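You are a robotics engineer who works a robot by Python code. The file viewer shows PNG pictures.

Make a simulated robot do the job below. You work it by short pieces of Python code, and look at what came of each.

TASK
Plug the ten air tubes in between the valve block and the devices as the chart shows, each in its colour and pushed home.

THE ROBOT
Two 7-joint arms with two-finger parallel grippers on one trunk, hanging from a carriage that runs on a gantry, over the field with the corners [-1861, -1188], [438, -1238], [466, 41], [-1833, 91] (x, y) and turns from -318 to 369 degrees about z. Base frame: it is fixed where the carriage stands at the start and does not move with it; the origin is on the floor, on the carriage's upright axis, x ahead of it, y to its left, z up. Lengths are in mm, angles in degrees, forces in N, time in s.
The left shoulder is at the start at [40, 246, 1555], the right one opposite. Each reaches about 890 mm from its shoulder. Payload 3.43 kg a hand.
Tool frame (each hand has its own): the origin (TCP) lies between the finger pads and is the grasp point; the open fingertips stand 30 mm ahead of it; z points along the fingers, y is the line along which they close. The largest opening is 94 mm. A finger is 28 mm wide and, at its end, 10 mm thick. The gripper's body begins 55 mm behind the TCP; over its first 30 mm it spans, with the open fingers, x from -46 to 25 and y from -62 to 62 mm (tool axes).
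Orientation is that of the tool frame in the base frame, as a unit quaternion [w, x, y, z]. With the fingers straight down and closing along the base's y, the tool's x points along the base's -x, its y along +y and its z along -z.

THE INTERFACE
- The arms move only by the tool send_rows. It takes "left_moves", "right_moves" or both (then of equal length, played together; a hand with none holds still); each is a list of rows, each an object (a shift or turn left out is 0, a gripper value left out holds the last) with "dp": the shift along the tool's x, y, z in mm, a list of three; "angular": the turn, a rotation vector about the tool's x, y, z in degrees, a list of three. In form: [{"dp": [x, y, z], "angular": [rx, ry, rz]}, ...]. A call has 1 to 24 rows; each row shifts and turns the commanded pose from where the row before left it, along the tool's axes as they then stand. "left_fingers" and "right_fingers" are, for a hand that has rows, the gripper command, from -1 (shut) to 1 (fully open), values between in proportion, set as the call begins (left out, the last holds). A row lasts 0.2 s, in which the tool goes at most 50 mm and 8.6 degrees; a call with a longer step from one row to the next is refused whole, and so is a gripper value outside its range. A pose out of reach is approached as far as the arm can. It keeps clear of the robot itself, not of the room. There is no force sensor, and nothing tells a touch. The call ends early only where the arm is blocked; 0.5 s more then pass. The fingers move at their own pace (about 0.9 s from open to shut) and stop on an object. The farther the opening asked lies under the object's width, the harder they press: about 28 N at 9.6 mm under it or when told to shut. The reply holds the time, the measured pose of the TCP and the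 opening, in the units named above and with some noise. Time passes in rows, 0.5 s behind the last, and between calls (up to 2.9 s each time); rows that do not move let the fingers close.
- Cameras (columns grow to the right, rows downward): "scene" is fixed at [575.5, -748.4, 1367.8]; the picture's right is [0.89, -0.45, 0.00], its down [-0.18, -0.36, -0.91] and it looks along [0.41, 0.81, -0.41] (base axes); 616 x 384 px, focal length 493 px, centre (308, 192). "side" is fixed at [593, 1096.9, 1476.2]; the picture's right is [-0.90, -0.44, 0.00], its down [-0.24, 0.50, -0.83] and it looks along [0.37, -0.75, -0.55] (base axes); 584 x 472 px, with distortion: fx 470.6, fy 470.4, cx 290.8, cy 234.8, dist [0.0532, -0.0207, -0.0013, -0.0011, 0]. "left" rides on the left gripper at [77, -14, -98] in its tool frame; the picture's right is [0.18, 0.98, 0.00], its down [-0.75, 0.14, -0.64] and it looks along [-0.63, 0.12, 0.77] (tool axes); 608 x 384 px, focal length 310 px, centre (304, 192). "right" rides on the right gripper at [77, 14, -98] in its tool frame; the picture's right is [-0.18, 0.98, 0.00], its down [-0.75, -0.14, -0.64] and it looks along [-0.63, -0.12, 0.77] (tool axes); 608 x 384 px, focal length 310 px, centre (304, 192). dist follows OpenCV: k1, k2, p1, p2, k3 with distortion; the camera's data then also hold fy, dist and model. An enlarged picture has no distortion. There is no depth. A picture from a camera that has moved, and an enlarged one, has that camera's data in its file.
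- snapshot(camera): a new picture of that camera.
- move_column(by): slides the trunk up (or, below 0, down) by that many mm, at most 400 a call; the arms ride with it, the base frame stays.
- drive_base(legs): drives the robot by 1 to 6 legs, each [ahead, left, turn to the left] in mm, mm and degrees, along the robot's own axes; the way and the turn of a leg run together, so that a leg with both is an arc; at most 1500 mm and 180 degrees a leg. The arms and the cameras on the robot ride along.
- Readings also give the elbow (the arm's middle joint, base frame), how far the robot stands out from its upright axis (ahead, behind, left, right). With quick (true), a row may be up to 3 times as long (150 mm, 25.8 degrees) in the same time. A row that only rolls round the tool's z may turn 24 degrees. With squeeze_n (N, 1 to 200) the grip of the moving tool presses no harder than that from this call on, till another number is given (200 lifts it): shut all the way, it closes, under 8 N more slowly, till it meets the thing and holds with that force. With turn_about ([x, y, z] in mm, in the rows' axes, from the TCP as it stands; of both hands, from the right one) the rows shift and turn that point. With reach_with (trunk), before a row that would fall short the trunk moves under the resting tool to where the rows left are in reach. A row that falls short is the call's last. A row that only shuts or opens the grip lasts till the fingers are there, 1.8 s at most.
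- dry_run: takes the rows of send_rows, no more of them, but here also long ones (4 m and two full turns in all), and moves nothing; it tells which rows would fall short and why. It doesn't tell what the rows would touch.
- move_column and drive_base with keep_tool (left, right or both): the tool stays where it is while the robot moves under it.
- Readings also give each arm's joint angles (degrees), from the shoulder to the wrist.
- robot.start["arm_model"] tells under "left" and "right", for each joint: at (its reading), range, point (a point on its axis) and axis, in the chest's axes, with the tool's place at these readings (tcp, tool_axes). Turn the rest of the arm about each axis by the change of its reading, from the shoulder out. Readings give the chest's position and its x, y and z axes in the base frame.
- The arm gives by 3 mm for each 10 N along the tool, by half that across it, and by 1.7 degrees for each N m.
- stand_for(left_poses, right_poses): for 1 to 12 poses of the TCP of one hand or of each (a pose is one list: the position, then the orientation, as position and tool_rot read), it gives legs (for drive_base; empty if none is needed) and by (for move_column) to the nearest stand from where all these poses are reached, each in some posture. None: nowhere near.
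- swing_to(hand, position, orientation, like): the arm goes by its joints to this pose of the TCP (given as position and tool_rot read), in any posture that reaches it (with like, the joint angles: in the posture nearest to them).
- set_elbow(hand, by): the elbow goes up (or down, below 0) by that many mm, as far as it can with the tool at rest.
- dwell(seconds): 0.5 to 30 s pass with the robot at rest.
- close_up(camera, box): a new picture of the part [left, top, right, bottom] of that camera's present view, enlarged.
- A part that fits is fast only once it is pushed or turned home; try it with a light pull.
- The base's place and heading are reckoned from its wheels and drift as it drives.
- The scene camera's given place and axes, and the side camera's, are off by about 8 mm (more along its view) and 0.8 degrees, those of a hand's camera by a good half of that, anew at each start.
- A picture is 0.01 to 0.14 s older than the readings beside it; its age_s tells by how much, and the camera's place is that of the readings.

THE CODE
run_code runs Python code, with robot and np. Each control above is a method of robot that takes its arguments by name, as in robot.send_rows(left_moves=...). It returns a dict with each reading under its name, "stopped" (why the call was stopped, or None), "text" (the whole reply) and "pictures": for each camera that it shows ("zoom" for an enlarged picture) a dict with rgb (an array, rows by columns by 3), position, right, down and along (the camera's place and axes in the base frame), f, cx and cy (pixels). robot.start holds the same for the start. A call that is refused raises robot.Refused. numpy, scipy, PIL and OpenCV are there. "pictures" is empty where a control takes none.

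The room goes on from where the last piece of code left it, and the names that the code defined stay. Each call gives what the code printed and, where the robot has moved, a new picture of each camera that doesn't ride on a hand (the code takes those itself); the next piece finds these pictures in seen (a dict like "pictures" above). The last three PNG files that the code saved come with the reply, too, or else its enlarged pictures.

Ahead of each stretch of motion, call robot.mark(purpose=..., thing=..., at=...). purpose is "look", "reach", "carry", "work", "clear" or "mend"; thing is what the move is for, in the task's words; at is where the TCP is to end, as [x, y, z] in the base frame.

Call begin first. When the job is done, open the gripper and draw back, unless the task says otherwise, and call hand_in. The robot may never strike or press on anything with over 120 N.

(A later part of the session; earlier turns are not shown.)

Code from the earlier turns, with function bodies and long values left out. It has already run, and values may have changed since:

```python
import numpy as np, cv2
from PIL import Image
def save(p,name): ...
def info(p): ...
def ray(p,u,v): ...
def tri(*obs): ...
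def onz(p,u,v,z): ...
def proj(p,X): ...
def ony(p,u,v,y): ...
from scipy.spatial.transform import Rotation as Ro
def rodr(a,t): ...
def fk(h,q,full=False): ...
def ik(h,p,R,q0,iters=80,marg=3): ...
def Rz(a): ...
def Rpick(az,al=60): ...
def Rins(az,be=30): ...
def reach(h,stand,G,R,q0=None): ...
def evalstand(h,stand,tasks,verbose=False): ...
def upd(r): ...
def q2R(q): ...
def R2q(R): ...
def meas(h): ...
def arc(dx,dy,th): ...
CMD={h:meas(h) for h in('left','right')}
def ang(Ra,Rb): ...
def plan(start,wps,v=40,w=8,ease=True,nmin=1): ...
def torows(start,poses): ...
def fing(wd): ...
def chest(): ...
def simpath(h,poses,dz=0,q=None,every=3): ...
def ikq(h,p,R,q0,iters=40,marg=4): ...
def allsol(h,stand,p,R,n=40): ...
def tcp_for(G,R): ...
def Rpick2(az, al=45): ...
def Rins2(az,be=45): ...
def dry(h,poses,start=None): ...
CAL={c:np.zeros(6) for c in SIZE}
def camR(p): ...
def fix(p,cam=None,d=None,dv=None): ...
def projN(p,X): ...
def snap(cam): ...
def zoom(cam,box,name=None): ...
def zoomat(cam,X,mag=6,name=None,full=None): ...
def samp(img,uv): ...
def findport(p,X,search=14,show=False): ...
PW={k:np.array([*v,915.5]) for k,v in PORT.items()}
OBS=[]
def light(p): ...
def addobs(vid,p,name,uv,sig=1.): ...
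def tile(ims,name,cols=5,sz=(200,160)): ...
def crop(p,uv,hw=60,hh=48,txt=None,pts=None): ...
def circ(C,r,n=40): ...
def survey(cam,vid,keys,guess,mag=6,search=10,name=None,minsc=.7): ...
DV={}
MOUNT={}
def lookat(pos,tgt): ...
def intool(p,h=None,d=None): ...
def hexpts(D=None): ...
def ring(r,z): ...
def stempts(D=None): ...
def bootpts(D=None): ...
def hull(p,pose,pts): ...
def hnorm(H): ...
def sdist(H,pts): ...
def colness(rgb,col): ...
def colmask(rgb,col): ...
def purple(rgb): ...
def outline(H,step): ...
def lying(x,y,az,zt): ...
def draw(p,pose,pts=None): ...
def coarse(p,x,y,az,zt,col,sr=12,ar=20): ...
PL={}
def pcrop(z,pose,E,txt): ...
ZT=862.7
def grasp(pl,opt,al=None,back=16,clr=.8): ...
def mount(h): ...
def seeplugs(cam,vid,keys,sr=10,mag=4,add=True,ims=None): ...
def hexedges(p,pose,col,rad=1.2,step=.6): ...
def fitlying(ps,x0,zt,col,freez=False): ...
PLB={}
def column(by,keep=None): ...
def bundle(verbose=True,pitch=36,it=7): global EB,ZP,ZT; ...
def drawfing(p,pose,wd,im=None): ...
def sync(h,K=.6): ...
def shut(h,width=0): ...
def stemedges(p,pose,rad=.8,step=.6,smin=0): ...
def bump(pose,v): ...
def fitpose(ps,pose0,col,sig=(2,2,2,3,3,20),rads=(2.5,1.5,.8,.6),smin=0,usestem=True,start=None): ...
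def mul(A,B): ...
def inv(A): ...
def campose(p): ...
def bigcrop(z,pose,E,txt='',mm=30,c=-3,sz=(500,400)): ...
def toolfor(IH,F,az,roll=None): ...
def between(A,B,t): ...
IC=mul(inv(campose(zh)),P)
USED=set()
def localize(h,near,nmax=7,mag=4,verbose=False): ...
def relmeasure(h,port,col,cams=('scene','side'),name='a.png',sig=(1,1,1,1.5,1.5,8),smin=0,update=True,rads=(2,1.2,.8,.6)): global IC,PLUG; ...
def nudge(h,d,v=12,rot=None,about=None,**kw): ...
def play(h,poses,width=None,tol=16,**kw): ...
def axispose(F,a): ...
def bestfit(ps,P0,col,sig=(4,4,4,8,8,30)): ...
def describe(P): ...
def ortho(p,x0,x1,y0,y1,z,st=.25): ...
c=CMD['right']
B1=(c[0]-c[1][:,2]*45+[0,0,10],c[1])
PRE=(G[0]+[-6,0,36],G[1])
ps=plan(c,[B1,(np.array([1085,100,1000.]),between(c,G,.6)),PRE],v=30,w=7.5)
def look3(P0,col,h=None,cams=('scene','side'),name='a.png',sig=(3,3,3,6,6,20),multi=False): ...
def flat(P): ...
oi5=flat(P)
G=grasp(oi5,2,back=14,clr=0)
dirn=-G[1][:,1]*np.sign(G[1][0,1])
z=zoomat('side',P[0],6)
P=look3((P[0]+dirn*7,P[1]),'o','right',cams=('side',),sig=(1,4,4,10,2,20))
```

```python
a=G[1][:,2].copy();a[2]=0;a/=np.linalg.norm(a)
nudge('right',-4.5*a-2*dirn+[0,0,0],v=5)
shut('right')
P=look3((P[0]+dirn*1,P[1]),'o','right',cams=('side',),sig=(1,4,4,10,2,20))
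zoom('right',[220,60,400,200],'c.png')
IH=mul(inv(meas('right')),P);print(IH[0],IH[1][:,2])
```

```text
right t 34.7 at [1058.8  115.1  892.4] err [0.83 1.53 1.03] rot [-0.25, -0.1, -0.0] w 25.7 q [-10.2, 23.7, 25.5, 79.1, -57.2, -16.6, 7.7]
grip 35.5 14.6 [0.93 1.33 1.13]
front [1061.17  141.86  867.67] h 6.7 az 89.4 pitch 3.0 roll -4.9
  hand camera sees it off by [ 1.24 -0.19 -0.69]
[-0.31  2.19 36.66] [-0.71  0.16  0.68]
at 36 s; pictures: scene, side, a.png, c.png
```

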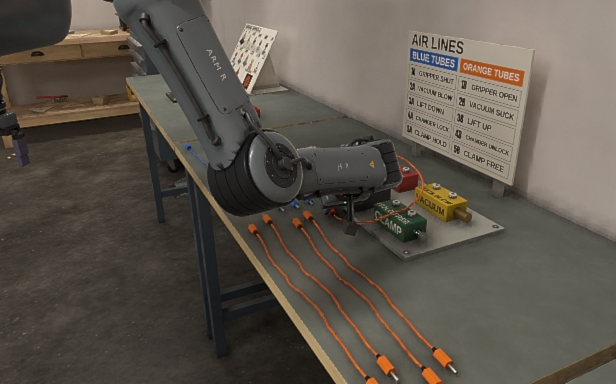

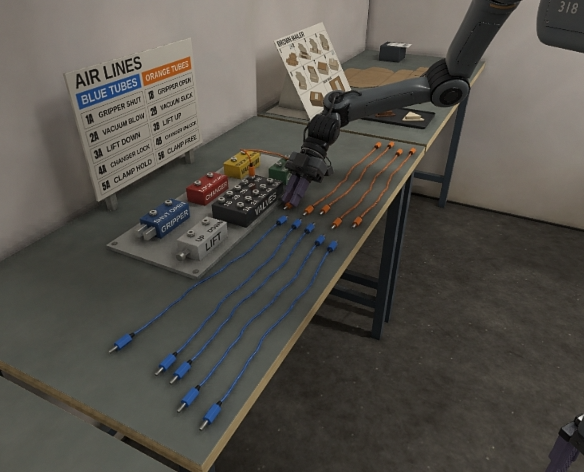

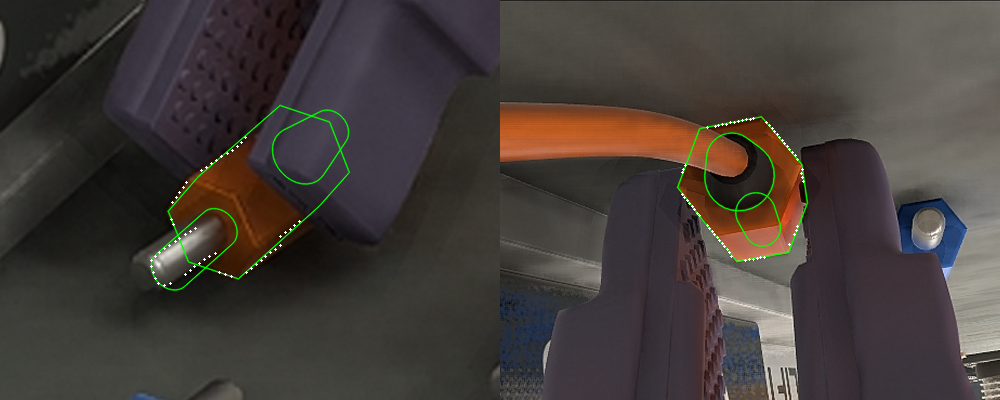

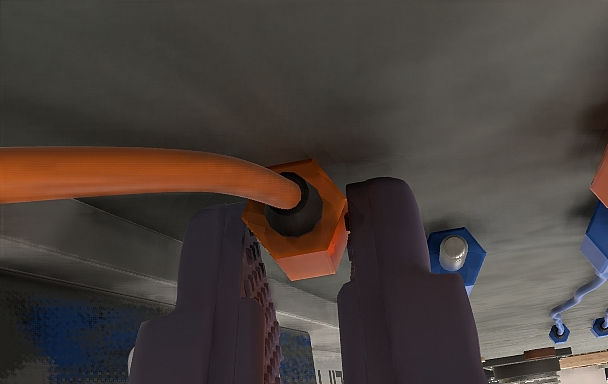

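```python
def centred(h,F,az):
    p,R=meas(h);n=R[:,1].copy();n[2]=0;n/=np.linalg.norm(n);F=np.array(F,float);F=F-n*((F-p)@n);return lying(F[0],F[1],az,ZT)
def holdfit(h,P0,col,cams=('scene','side'),sig=(1,1.5,3,1.5,2,8),name='a.png',dv=None):
    global IC,IH
    c=P0[0]-P0[1][:,2]*5;zh=fix(zoomat(h,c,3),dv=dv);ps=[zh]+[fix(z) for z in [zoomat(k,c,6) for k in cams] if z is not None]
    # the hand camera's view may be shifted a little against the fixed ones
    P,v,sd,E=fitpose(ps[1:] or ps,P0,col,sig=sig);describe(P)
    Ph,vh,sdh,Eh=fitpose([zh],P,col,sig=(1.2,1.2,1.2,.7,1,4));print('  hand view off by',vh)
    IC=mul(inv(campose(zh)),Ph);IH=mul(inv(meas(h)),P);print('  in tool',IH[0],IH[1][:,2],np.degrees(np.arctan2(IH[1][0,2],IH[1][2,2])))
    tile([bigcrop(zh,Ph,Eh[0],c=-5,mm=36)[0]]+[bigcrop(z,P,e,c=-5,mm=36)[0] for z,e in zip(ps[1:],E)],name,len(ps),(500,400));return P
P=holdfit('right',centred('right',[1063.8,142.6,0],80.3),'o',cams=('side',))
sync('right')
c=CMD['right']
for az in(0,-20):
    HV=toolfor(IH,PW['FREE']+[0,0,16+18],az)
    wp=[(c[0]+[-3,-5,45],c[1]),(np.array([1085,50,1010.]),between(c,HV,.4)),(HV[0]+[-18,12,35],between(c,HV,.95)),HV]
    ps=plan(c,wp,v=32,w=7.5);print(az,len(ps),ang(c[1],HV[1]),dry('right',ps));simpath('right',ps)
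```

```text
front [1061.83  142.46  867.76] h 6.8 az 79.9 pitch -0.2 roll -2.4
  hand view off by [-0.89  0.68 -1.49 -1.12 -1.35  2.05]
  in tool [-0.87  1.64 37.1 ] [-0.68 -0.01  0.73] -42.92058958641526
0 20 126.24071529925209 every row is in reach
0 0.0 [-13.  26.  24.  84. -57. -16.  13.] [ 775. -210. 1138.]
3 0.0 [-19.  42.  19.  97. -57. -17.  22.] [ 824. -265. 1194.]
6 0.0 [-23.  59.  14. 103. -56. -19.  21.] [ 880. -292. 1270.]
9 0.0 [-27.  72.   8. 107. -52. -24.  14.] [ 915. -293. 1332.]
12 0.0 [-29.  83.   1. 111. -46. -33.   5.] [ 940. -282. 1383.]
15 0.0 [-20.  89. -17. 114. -40. -45.  -9.] [ 952. -270. 1410.]
18 0.0 [-15.  88. -32. 111. -19. -54. -38.] [ 948. -273. 1399.]
19 0.0 [-12.  86. -36. 109. -14. -54. -44.] [ 946. -274. 1387.]
-20 19 114.64560495522748 every row is in reach
0 0.0 [-12.  26.  24.  84. -57. -15.  13.] [ 775. -210. 1138.]
3 0.0 [-18.  43.  18.  97. -58. -19.  25.] [ 828. -264. 1196.]
6 0.0 [-20.  63.  10. 103. -59. -20.  29.] [ 896. -285. 1283.]
9 0.0 [-10.  77. -10. 106. -58. -26.  29.] [ 940. -270. 1351.]
12 0.0 [  6.  78. -28. 107. -66. -39.  22.] [ 952. -252. 1352.]
15 0.0 [ 16.  76. -41. 107. -73. -55.  14.] [ 957. -238. 1344.]
18 0.0 [ 17.  75. -50. 102. -57. -64.  -5.] [ 955. -236. 1334.]
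at 36 s; pictures: scene, side, a.png
```

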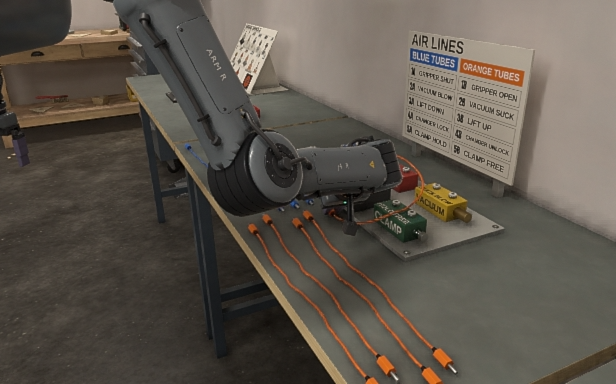

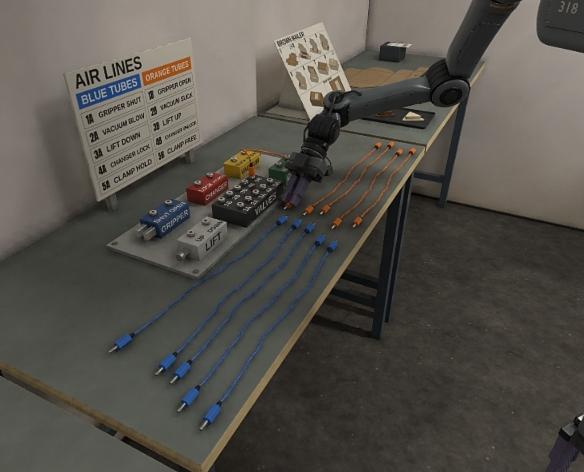

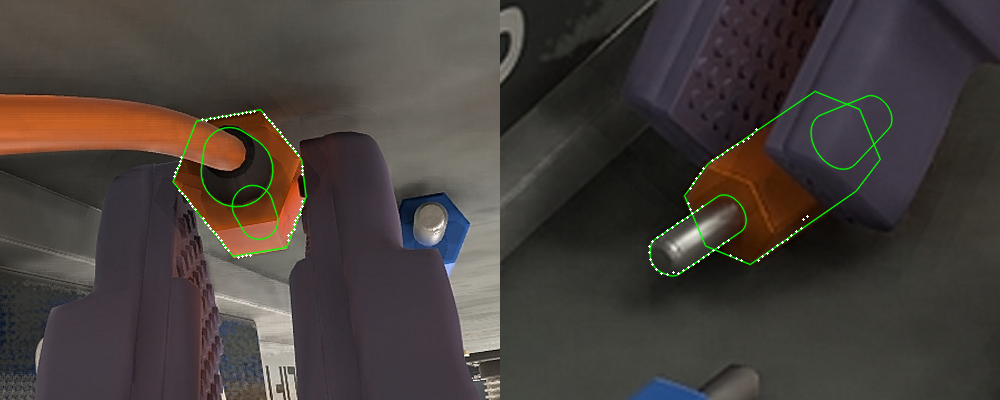

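```python
HV=toolfor(IH,PW['FREE']+[0,0,16+10],0)
wp=[(c[0]+[-3,-5,45],c[1]),(np.array([1080,50,1010.]),between(c,HV,.45)),(HV[0]+[-10,8,42],between(c,HV,.97)),(HV[0]+[0,0,15],HV[1]),HV]
ps=plan(c,wp,v=32,w=7.8);t=dry('right',ps);print(len(ps),t)
if 'every row' in t:
    robot.mark(purpose='carry',thing='orange air tube from 5B to CLAMP FREE',at=(HV[0]-[0,0,26]).round(1).tolist())
    play('right',ps)
    save(snap('right'),'b.png');zoom('scene',[320,120,500,260],'c.png')
    d=relmeasure('right','FREE','o',sig=(2,2,2,2,2,8),rads=(3,1.5,.8,.6))
```

```text
20 every row is in reach
right t 40.1 at [1126.7  -37.5  974.8] err [0.8  0.2  1.83] rot [0.11, -0.26, -0.09] w 14.7 q [-36.1, 74.1, -5.8, 107.8, -10.9, -55.8, -60.8]
  ports ['HOLD', '5A', '4A'] dv [-2.6   0.68  0.21] rms 0.16
  hand only: shift [ 0.16 -0.15 -0.09  0.28  0.62  0.35] tip-port [ 0.63  3.38 13.46]
  all: shift [ 0.23 -0.06  0.6   0.17  1.26  0.58] [60, 28, 44] tip-port [ 0.4   3.51 12.78] lean [0.29 1.05]
at 40 s; pictures: scene, side, b.png, c.png, a.png
```

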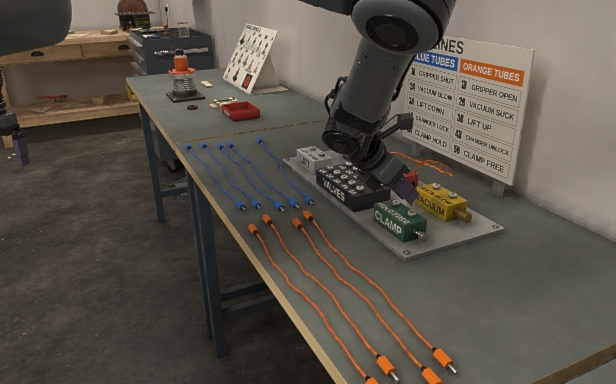

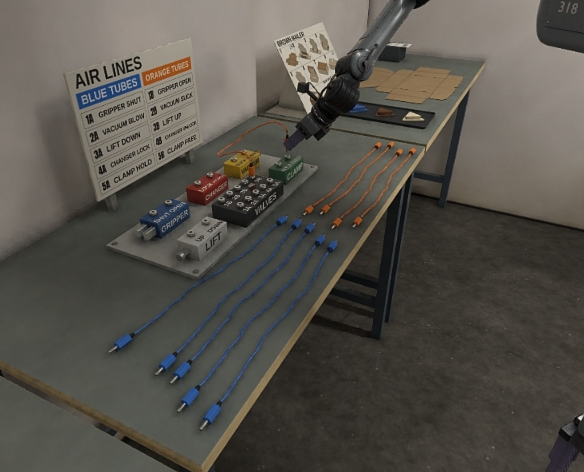

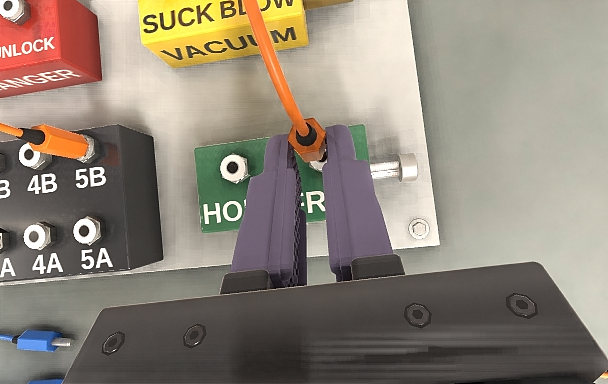

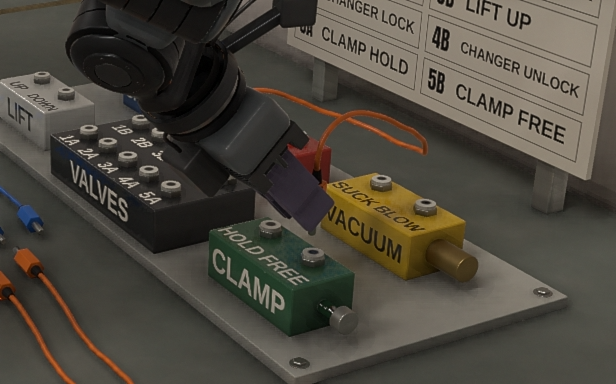

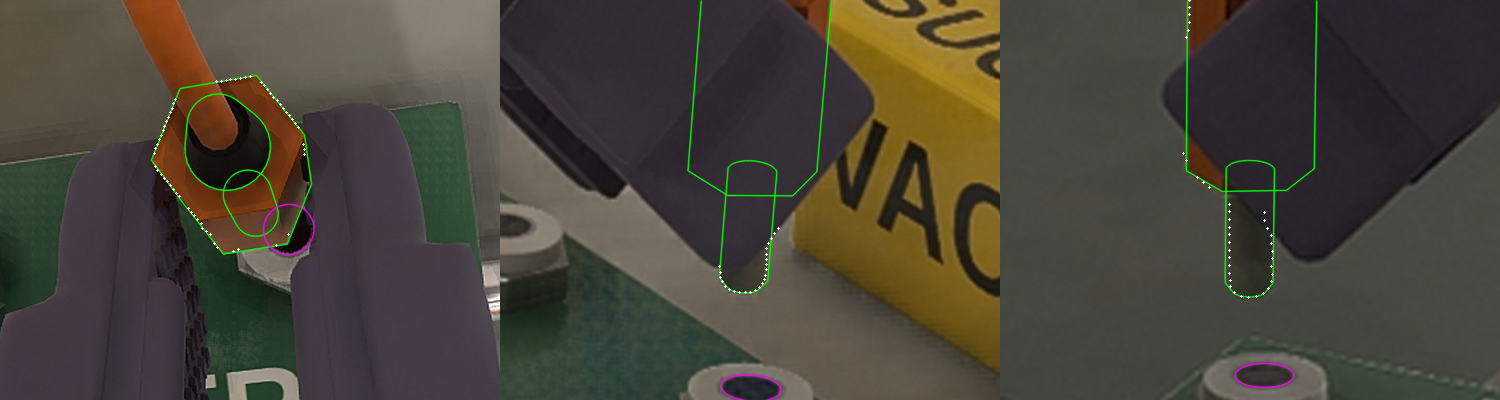

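```python
NV=[10]
def keepview(h,near):
    dv,full,obs=localize(h,near,nmax=9);vid='V%d'%NV[0];NV[0]+=1
    for z,k,uv in obs: OBS.append((vid,z,k,uv,.7))
    DV[vid]=dv
keepview('right',PW['FREE'])
def approach(h,d,height=1.2,K=1.,lean=.5,v=6):
    a=PLUG[1][:,2];rot=np.degrees(np.cross(a,[0,0,-1.]))*lean
    return nudge(h,[-K*d[0],-K*d[1],height-d[2]],v=v,rot=rot,about=CMD[h][0]+(PLUG[0]+16*a-meas(h)[0]))
robot.mark(purpose='work',thing='push orange air tube into CLAMP FREE',at=(CMD['right'][0]+[0,-3.5,-28]).round(1).tolist())
approach('right',d)
d=relmeasure('right','FREE','o')
```

```text
ports ['HOLD', '5A', '4A'] dv [-2.61  0.68  0.2 ] rms 0.17
right t 41.0 at [1125.3  -40.5  960.6] err [-0.31  0.32 -0.86] rot [0.13, -0.15, -0.05] w 14.7 q [-33.6, 72.7, -9.2, 106.0, -8.6, -55.4, -63.5]
  ports ['HOLD', '5A'] dv [-2.35  1.73  0.78] rms 0.12
  hand only: shift [-0.02 -0.06 -0.19  0.12 -0.17 -0.15] tip-port [-0.98 -0.17 -0.56]
  all: shift [-0.03 -0.05 -0.22  0.09 -0.21 -0.15] [66, 31, 43] tip-port [-0.97 -0.15 -0.53] lean [0.18 0.6 ]
at 41 s; pictures: scene, side, a.png
```

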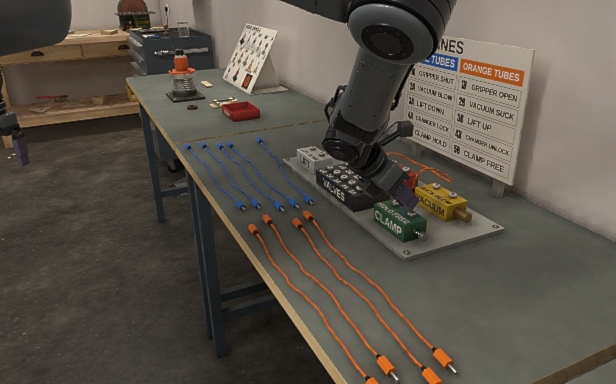

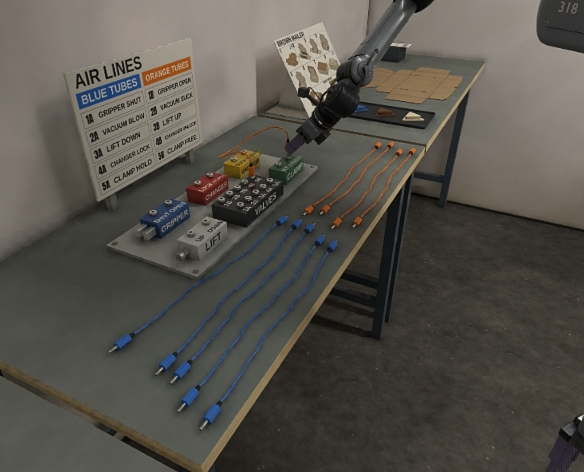

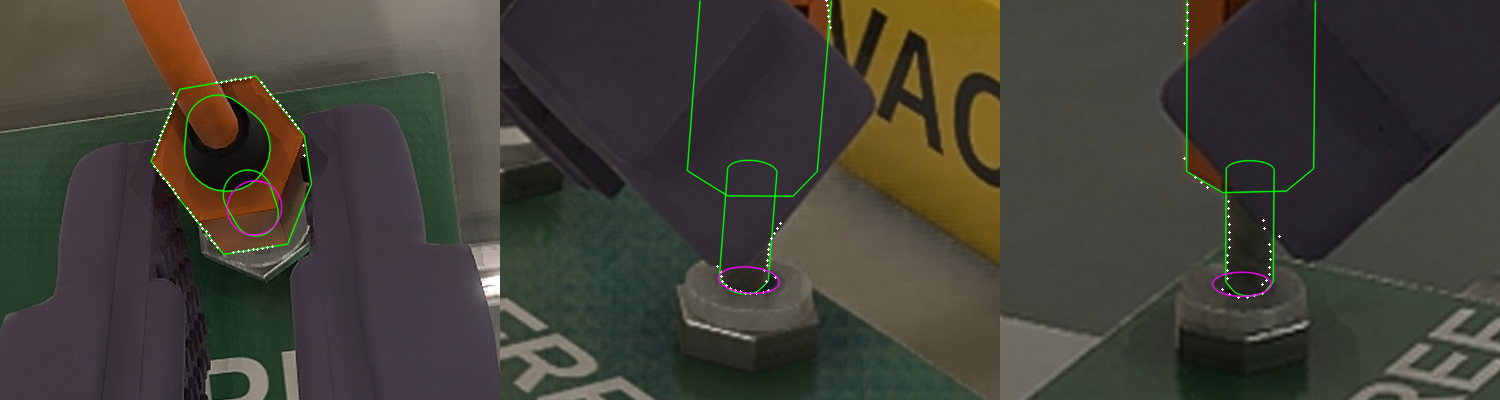

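```python
def pushposes(h,d,over=8.,fw=2.2):
    p,R=CMD[h];s=R[:,2].copy();s[2]=0;s/=np.linalg.norm(s);lat=np.array([-d[0],-d[1],0])*.85;dn=np.array([0,0,-1.]);tot=d[2]+16
    z=np.r_[np.linspace(0,d[2]+11,5)[1:],np.linspace(d[2]+11,tot+over,5)[1:]]
    ps=[(p+lat+dn*a+s*fw*np.clip((a-d[2]-11)/(5+over),0,1),R) for a in z]
    home=(p+lat+dn*tot,R)
    return ps,home
ps,home=pushposes('right',d)
play('right',ps)
d=relmeasure('right','FREE','o',smin=16,update=False,sig=(1,1,2,1.5,1.5,8))
```

```text
right t 42.9 at [1128.3  -40.3  944.7] err [-0.34  0.41  6.71] rot [0.11, -0.91, -0.3] w 14.6 q [-28.9, 70.3, -15.0, 103.1, -3.1, -54.9, -68.6]
  ports ['HOLD', '5A'] dv [-1.86  2.52  1.06] rms 0.11
  hand only: shift [ 0.85 -0.37 -0.27  1.44  2.75  0.34] tip-port [ -0.01  -0.33 -15.69]
  all: shift [ 0.79 -0.33  0.19  1.41  2.93  0.24] [69, 2, 13] tip-port [  0.    -0.28 -16.15] lean [-1.99 -0.83]
at 43 s; pictures: scene, side, a.png
```

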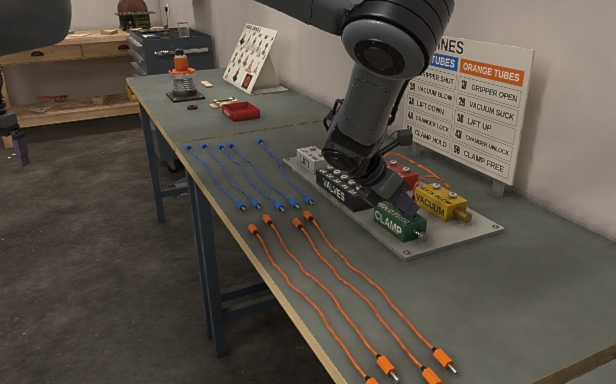

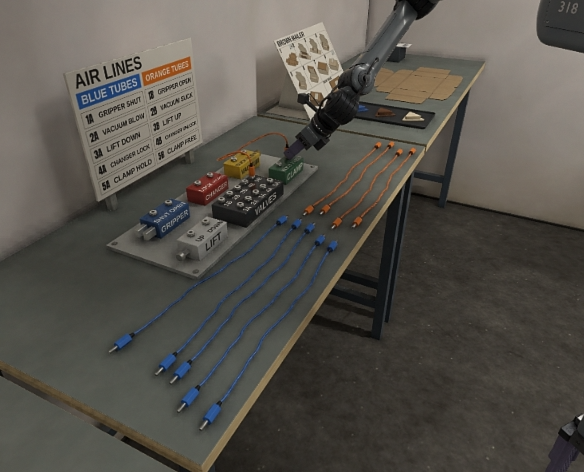

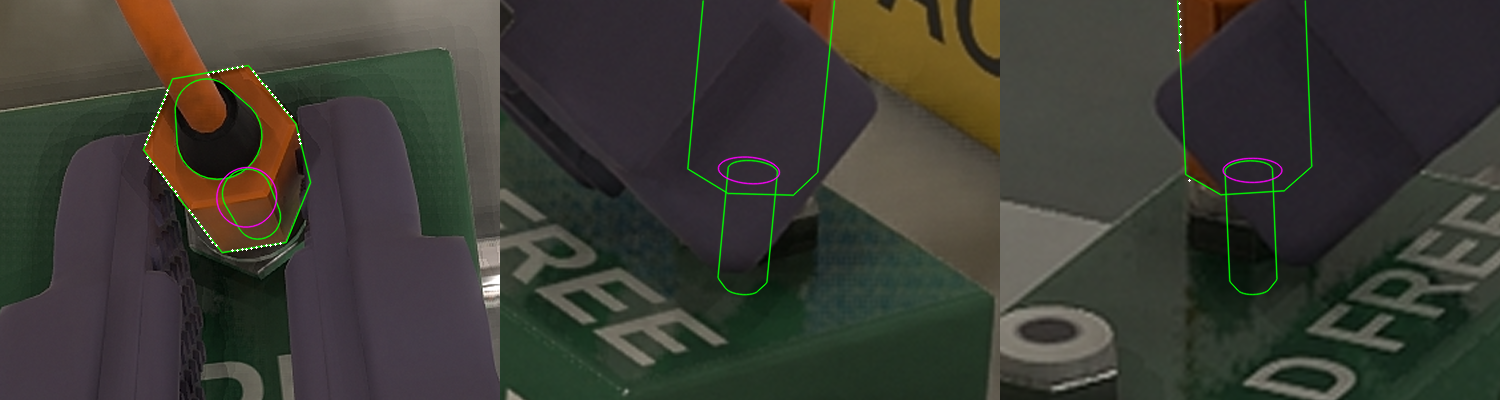

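```python
play('right',plan(CMD['right'],[(home[0]+[0,0,2.5],home[1])],v=7))
d=relmeasure('right','FREE','o',smin=16,update=False,sig=(1,1,2,1.5,1.5,8))
USED.add('FREE')
bundle();print(MOUNT['right'][1]@CAL['right'][:3])
```

```text
right t 43.7 at [1128.4  -40.5  945.1] err [ 1.96  0.19 -3.39] rot [0.3, -0.19, 0.14] w 14.6 q [-29.8, 70.7, -13.7, 103.3, -5.0, -54.5, -67.2]
  ports ['HOLD', '5A'] dv [-1.9   2.34  1.29] rms 0.11
  hand only: shift [ 0.74 -0.3  -0.25  1.27  2.39  0.19] tip-port [ -0.12  -0.24 -15.73]
  all: shift [ 0.69 -0.26  0.15  1.25  2.54  0.06] [70, 2, 15] tip-port [ -0.1   -0.19 -16.12] lean [-2.29 -0.68]
right [-3.68 -5.95  1.55] [-0.22, -0.02, 0.12] sd [0.45 0.48 0.82]
scene [-2.91  0.31  5.08] [-0.32, -0.72, 0.94] sd [1.14 0.79 0.81]
side [ 3.81 -3.08  5.73] [0.22, 0.09, -0.09] sd [1.53 0.76 1.04]
scene rms 0.31 0.35  
side rms 0.24 0.28  
V1 rms 0.37 0.29 [-0.07 -0.09  0.42] [-0.01, 0.08, 0.0]
V10 rms 0.23 0.00 [-0.34 -0.02 -0.15] [0.0, -0.03, -0.01]
V2 rms 0.22 0.00 [-0.54 -0.03 -0.4 ] [-0.02, 0.0, 0.0]
V3 rms 0.00 0.28 [-0.1  -0.26  0.35] [0.04, -0.03, 0.0]
V4 rms 0.00 0.15 [-0.17 -0.04 -0.07] [0.0, -0.01, -0.0]
V5 rms 0.00 0.19 [0.43 0.01 0.09] [-0.0, 0.03, 0.0]
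V7 rms 0.25 0.00 [ 0.68  0.24 -0.18] [-0.03, -0.03, 0.0]
z 917.9768270442054 859.7129626155945 [0.76 0.77] dims [13.8  25.95 -0.15] pitch 36.000038651559876 rows 54.06783214400619 dev 54.027370525573616
[ 4.18 -2.97  5.01]
at 44 s; pictures: scene, side, a.png
```

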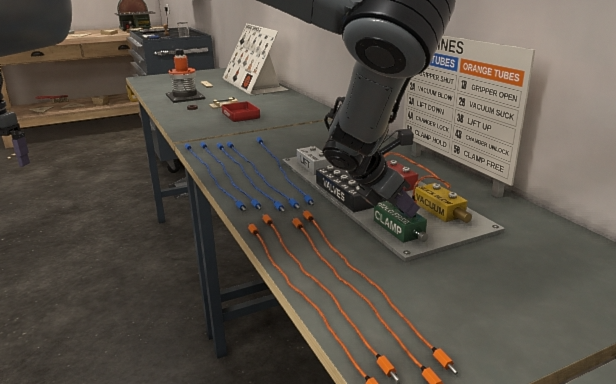

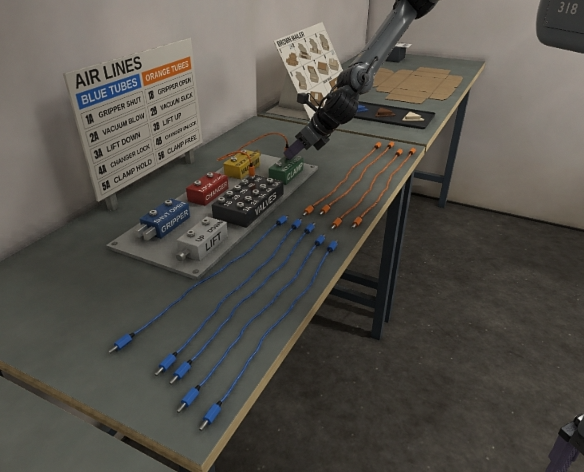

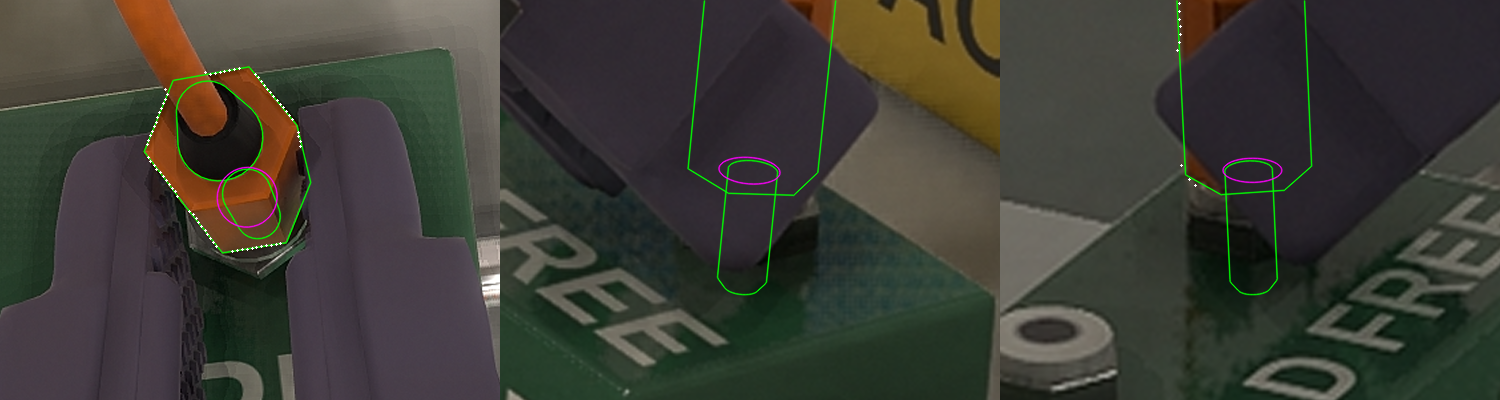

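```python
PL.update({k:v.copy() for k,v in PLB.items()})
def lookflat(k,cams=('scene','side'),sr=6,ar=8,name='a.png',h=None):
    zs=[];xs=[]
    for c in cams:
        P0=lying(*PL[k],ZT);z=zoomat(c,P0[0]-10*P0[1][:,2],6)
        if z is None: continue
        x,s=coarse(fix(z),*PL[k],ZT,k[0],sr=sr,ar=ar);print(' ',c,x,round(s,2))
        if s>.55: zs.append(fix(z));xs.append(x)
    x,E,rs=fitlying(zs,np.mean(xs,0),ZT,k[0],len(zs)>1);print(k,x,'moved',x[:3]-PL[k],round(rs,2));PL[k]=x[:3]
    tile([bigcrop(z,lying(*x),e,c=-10,mm=36)[0] for z,e in zip(zs,E)],name,len(zs),(500,400))
lookflat('oo4')
sync('right');c=CMD['right']
IH1=(np.array([-.8,0,41.5]),Ro.from_euler('y',30,degrees=True).as_matrix())
for al in(60,55):
    G=grasp(PL['oo4'],1,al=al,back=15,clr=.5);PRE=(G[0]+[0,0,22],G[1])
    B1=(c[0]-c[1][:,2]*40+[0,0,15],c[1])
    wp=[B1,(np.array([1050,-200,1010.]),between(c,G,.55)),(G[0]+[4,8,55],between(c,G,.98)),PRE]
    ps=plan(c,wp,v=40,w=7.8);print(al,len(ps),dry('right',ps+plan(PRE,[G])));simpath('right',ps+[G])
```

```text
scene [ 972.64 -361.37  -94.02] 0.92
  side [ 972.64 -361.37  -94.02] 0.81
oo4 [ 972.64 -361.33  -94.08  859.64] moved [-0.    0.04 -0.06] 0.57
60 16 every row is in reach
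0 0.0 [-35.  77. -11. 109.  -9. -56. -57.] [ 918. -297. 1352.]
3 0.0 [-32.  72.  -3. 115. -50. -73. -19.] [ 908. -299. 1329.]
6 0.0 [-38.  44.  22. 114. -58. -92. -30.] [ 788. -325. 1229.]
9 0.0 [ -40.   34.   29.  112.  -44. -103.  -37.] [ 735. -328. 1210.]
12 0.0 [ -42.   29.   30.  103.  -34. -107.  -31.] [ 708. -327. 1202.]
15 0.0 [ -37.   30.   25.   88.  -27. -104.  -25.] [ 721. -311. 1189.]
16 0.0 [ -35.   31.   21.   83.  -26. -102.  -23.] [ 731. -306. 1186.]
55 16 every row is in reach
0 0.0 [-35.  77. -11. 109.  -9. -56. -57.] [ 918. -297. 1351.]
3 0.0 [-31.  74.  -4. 115. -51. -72. -17.] [ 913. -297. 1336.]
6 0.0 [-36.  42.  25. 114. -63. -90. -28.] [ 782. -322. 1222.]
9 0.0 [ -40.   31.   33.  113.  -46. -100.  -38.] [ 722. -323. 1201.]
12 0.0 [ -42.   26.   35.  105.  -36. -104.  -34.] [ 692. -323. 1196.]
15 0.0 [ -38.   27.   30.   91.  -29. -101.  -27.] [ 705. -312. 1187.]
16 0.0 [-37.  29.  27.  86. -28. -99. -25.] [ 716. -309. 1186.]
at 44 s; pictures: scene, side, a.png
```

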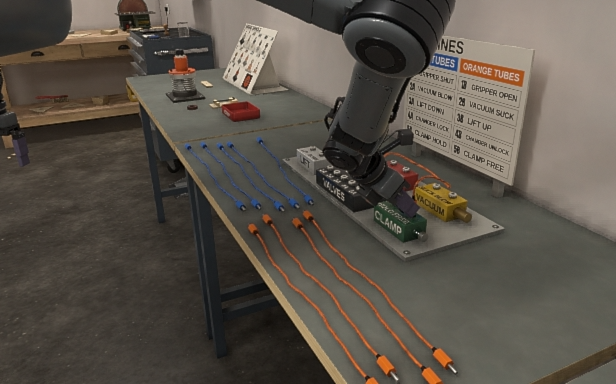

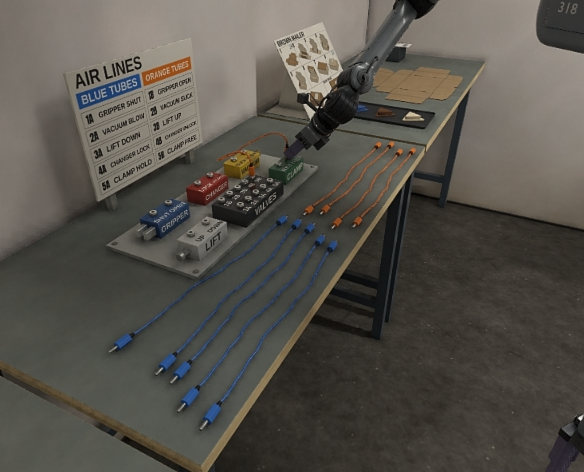

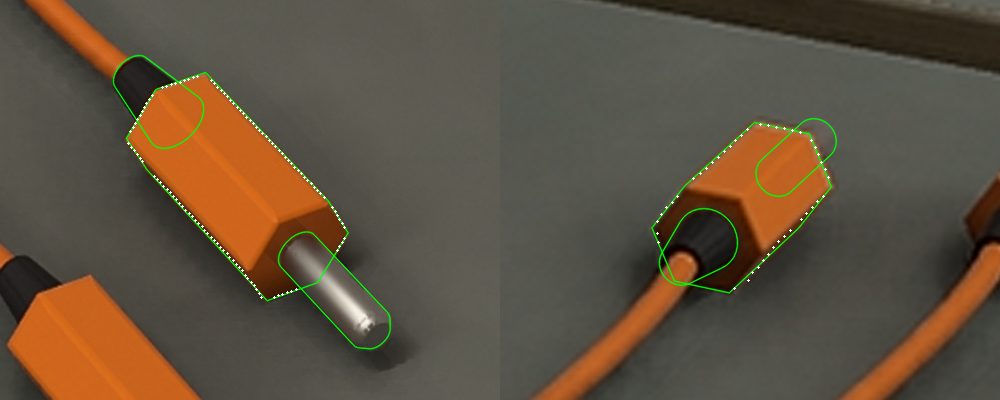

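```python
G=grasp(PL['oo4'],1,al=60,back=16,clr=.8);PRE=(G[0]+[0,0,18],G[1])
wp=[B1,(np.array([1050,-200,1010.]),between(c,G,.55)),(G[0]+[4,8,55],between(c,G,.98)),PRE]
robot.mark(purpose='clear',thing='orange plug in CLAMP FREE',at=B1[0].round(1).tolist())
shut('right',26)
robot.mark(purpose='reach',thing='second orange air tube, outer plug',at=G[0].round(1).tolist())
play('right',plan(c,wp,v=40,w=7.8))
P=look3(lying(*PL['oo4'],ZT),'o','right',cams=('scene',),sig=(.3,2,2,3,.3,3))
zoom('scene',[330,120,500,250],'b.png');zoom('side',[190,100,330,213],'c.png')
```

```text
grip 44.6 25.8 [-1.61 -0.22  2.04]
right t 48.3 at [ 971.6 -329.7  909.2] err [-3.52 -3.26  3.56] rot [-0.13, 0.01, -0.14] w 25.8 q [-39.2, 31.0, 22.0, 89.6, -15.1, -104.1, -33.0]
front [ 972.61 -361.56  866.58] h 6.9 az -93.7 pitch -0.0 roll 1.0
  hand camera sees it off by [ 1.08 -0.21  0.36]
at 48 s; pictures: scene, side, a.png, b.png, c.png
```

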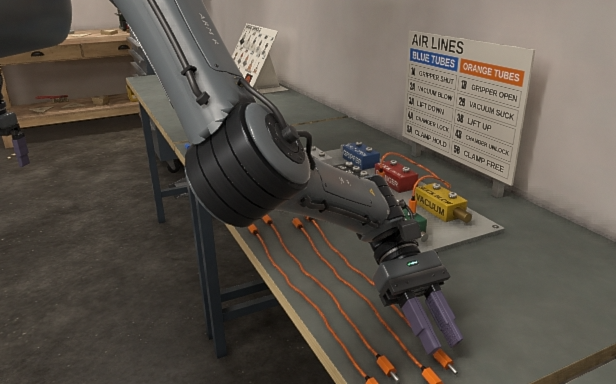

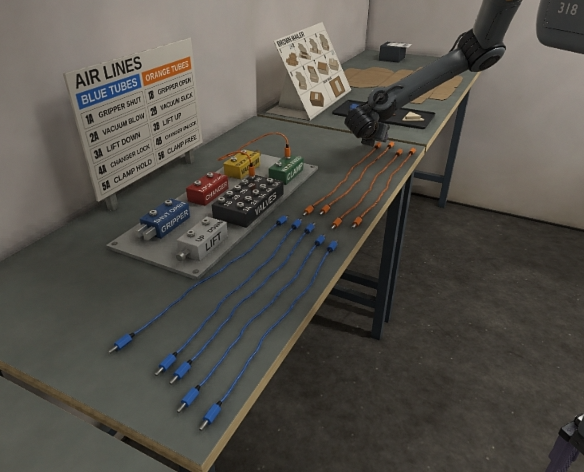

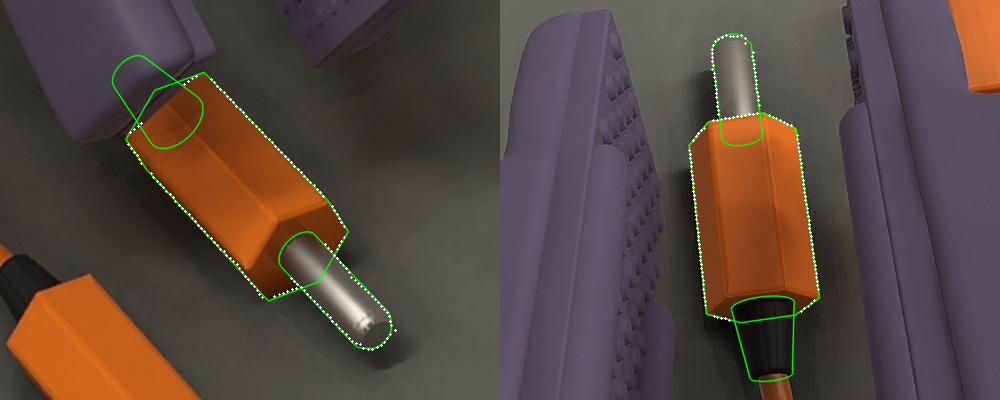

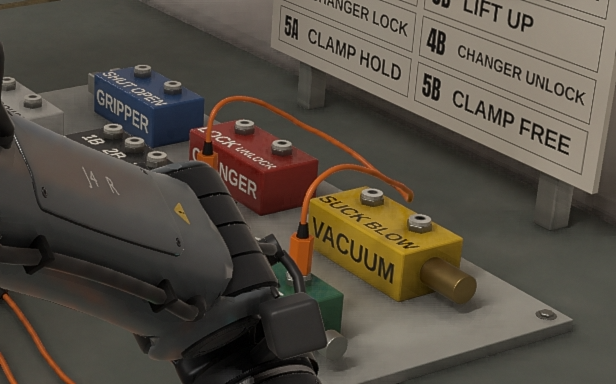

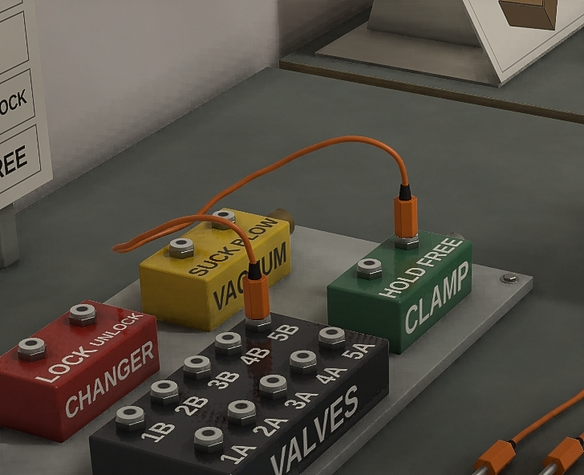

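```python
def tcpest(h):
    """TCP from the two independent readings (the tool's and the camera's)"""
    p,R=meas(h);s=snap(h);t=np.array([77,14 if h=='right' else -14,-98.]);return (p+np.array(s['position'])-R@t)/2
def descend(h,G,K=.7,v=9,tol=(2.5,1.3)):
    e=tcpest(h)-CMD[h][0];sync(h,0);CMD[h]=(CMD[h][0]+K*e,CMD[h][1])
    play(h,plan(CMD[h],[(G[0]+[0,0,6],G[1]),G],v=v))
    e=tcpest(h)-G[0];s=G[1][:,2].copy();s[2]=0;s/=np.linalg.norm(s);print('  off: along %.1f side %.1f up %.1f'%(e@s,e@G[1][:,1],e[2]))
    return abs(e@s)<tol[0] and abs(e@G[1][:,1])<3.5 and -1.2<e[2]<tol[1],e
ok,e=descend('right',G)
if ok:
    shut('right')
    P=holdfit('right',centred('right',lying(*PL['oo4'],ZT)[0],PL['oo4'][2]),'o',cams=('scene',))
```

```text
right t 50.0 at [ 975.  -326.2  887. ] err [-0.12  0.24 -0.64] rot [-0.06, 0.07, -0.18] w 25.8 q [-36.2, 32.1, 18.3, 84.6, -14.6, -101.9, -31.3]
  off: along -0.4 side 0.9 up -0.7
grip 50.8 14.3 [-0.12  0.24 -0.64]
front [ 971.99 -361.14  866.3 ] h 6.6 az -92.8 pitch -0.8 roll 1.2
  hand view off by [ 1.    0.93  1.07 -0.27  0.42  0.58]
  in tool [-0.44  0.38 40.72] [ 0.49 -0.03  0.87] 29.175328562909577
at 51 s; pictures: scene, side, a.png
```

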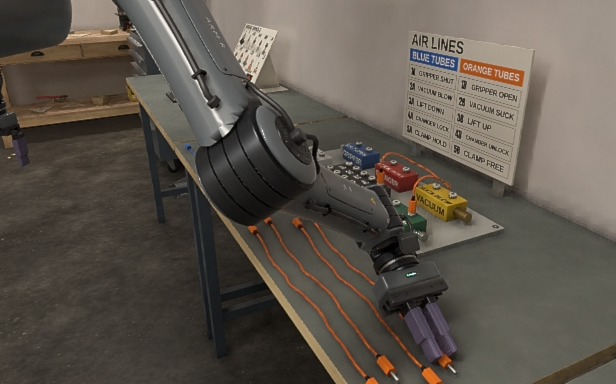

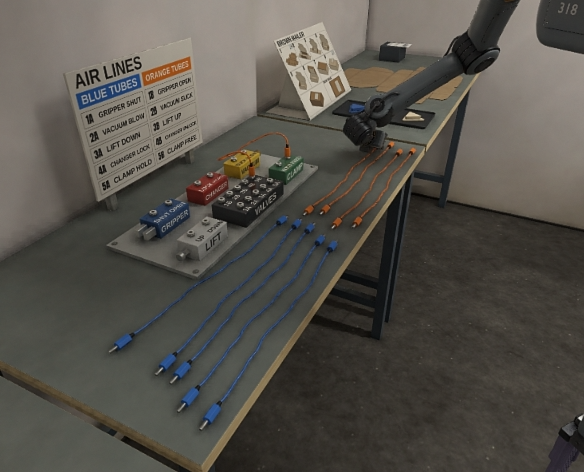

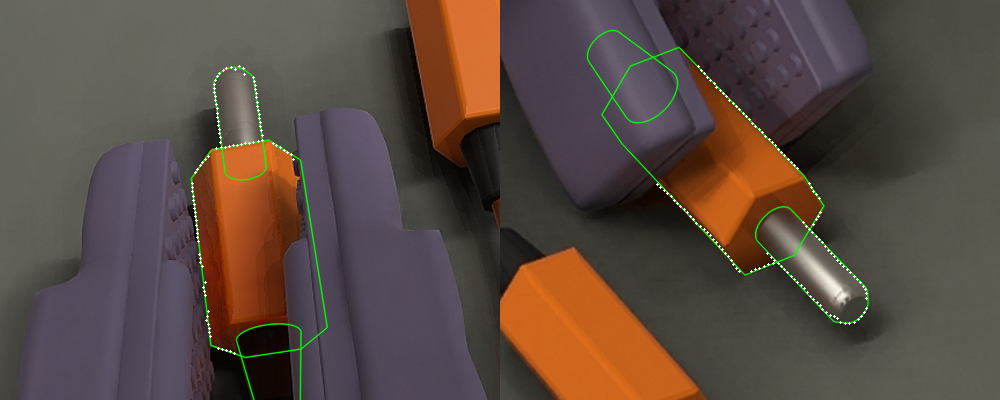

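```python
def outward(R,az,deg):
    s=np.array([np.cos(np.radians(az)),np.sin(np.radians(az)),0]);return Ro.from_rotvec(np.radians(deg)*np.cross(s,[0,0,1.])).as_matrix()@R
def toolfor(IH,F,az):
    """tool pose that stands the held plug upright with its front face at F, the fingers pointing to azimuth az"""
    a=IH[1][:,2].copy();a[1]*=.3;a/=np.linalg.norm(a);z=np.array([0,0,1.]);e=z-a*(a@z);e/=np.linalg.norm(e)
    s=np.array([np.cos(np.radians(az)),np.sin(np.radians(az)),0]);d=np.array([0,0,-1.])
    R=np.c_[d,s,np.cross(d,s)]@np.c_[a,e,np.cross(a,e)].T
    return np.array(F,float)-R@(IH[0]*[1,.3,1]),R
c=CMD['right']
HV=toolfor(IH,PW['1B']+[0,0,16+10],5)
def tail(HV): return [(HV[0]+[-12,-14,40],HV[1]),(HV[0]+[0,0,14],HV[1]),HV]
good=None
for x1,dl in[(1010,10),(1010,20),(1040,10),(1040,20),(1070,20)]:
    wp=[(c[0]+[4,10,35],c[1]),(np.array([x1,-190,1000.]),outward(between(c,HV,.5),-10,dl)),(np.array([x1+5,-40,1020.]),outward(between(c,HV,.9),0,dl/2)),(np.array([1075,140,1025.]),HV[1])]+tail(HV)
    ps=plan(c,wp,v=38,w=8);t=dry('right',ps);print(x1,dl,len(ps),t)
    if 'every row' in t and good is None: good=ps
simpath('right',good)
```

```text
1010 10 25 every row is in reach
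1010 20 26 every row is in reach
1040 10 25 every row is in reach
1040 20 26 every row is in reach
1070 20 26 every row is in reach
0 0.0 [ -38.   31.   22.   90.  -16. -105.  -33.] [ 725. -316. 1192.]
3 0.0 [ -37.   22.   35.  104.  -13. -107.  -32.] [ 686. -301. 1173.]
6 0.0 [ -32.   14.   41.  113.   -8. -104.  -26.] [ 660. -267. 1147.]
9 0.0 [-28.   7.  42. 121.  -2. -98. -17.] [ 635. -228. 1128.]
12 0.0 [-24.  -1.  38. 127.   8. -90.  -9.] [ 612. -184. 1114.]
15 0.0 [-24.  10.  19. 126.  20. -84.  12.] [ 657. -210. 1118.]
18 0.0 [ -9.  21.   3. 114.  24. -87.  27.] [ 758. -171. 1117.]
21 0.0 [ 11.  20.  -4.  94.  22. -85.  31.] [ 815.  -79. 1126.]
24 0.0 [ 22.  16.  -5.  73.  18. -74.  32.] [ 832.  -19. 1142.]
at 51 s; pictures: scene, side
```

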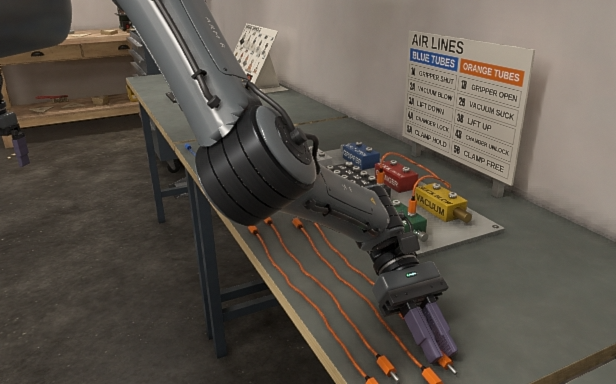

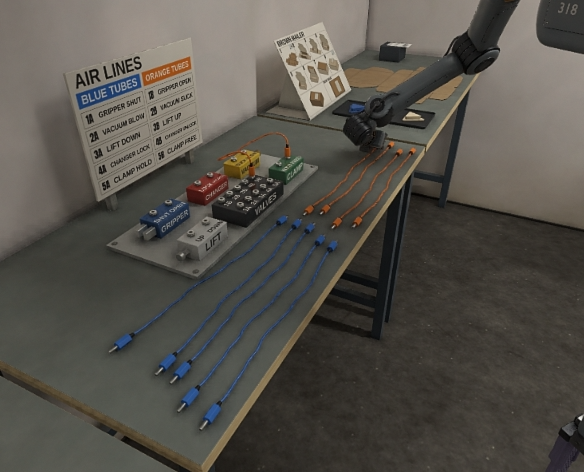

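```python
x1,dl=1035,10
wp=[(c[0]+[4,10,35],c[1]),(np.array([x1,-190,1000.]),outward(between(c,HV,.5),-10,dl)),(np.array([x1+10,-40,1020.]),outward(between(c,HV,.9),0,dl/2)),(np.array([1085,140,1025.]),HV[1])]+tail(HV)
ps=plan(c,wp,v=40,w=8);t=dry('right',ps);print(len(ps),t)
def overview(n1='b.png',n2='c.png'):
    zoom('scene',[260,110,500,260],n1);zoom('side',[130,100,350,278],n2)
if 'every row' in t:
    robot.mark(purpose='carry',thing='orange air tube to valve port 1B',at=(HV[0]-[0,0,26]).round(1).tolist())
    play('right',ps)
    overview()
    d=relmeasure('right','1B','o',sig=(2,2,2,2,2,8),rads=(3,1.5,.8,.6))
```

```text
25 every row is in reach
right t 53.9 at [1041.9 -103.6 1015.2] err [1.27 1.75 0.55] rot [-0.14, 0.0, -0.3] w 14.3 q [-21.2, 5.4, 35.9, 121.4, 17.9, -92.2, -18.3]
right t 56.8 at [1165.5  257.7  975.8] err [ 1.25  1.63 -3.52] rot [-0.18, -0.28, -0.14] w 14.3 q [22.9, 13.2, -4.2, 70.8, 26.6, -71.7, 23.1]
  ports ['2B', '1A', '2A', '3B', '3A', 'DOWN', '4B'] dv [-0.5  -0.14  0.58] rms 0.45
  hand only: shift [-1.   -0.17  0.53 -0.47  1.14 -1.43] tip-port [0.29 2.44 5.21]
  all: shift [-0.16 -0.1   0.01 -0.23  0.76 -1.29] [87, 47, 38] tip-port [-0.44  2.42  5.73] lean [-0.77 -0.61]
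at 57 s; pictures: scene, side, b.png, c.png, a.png
```

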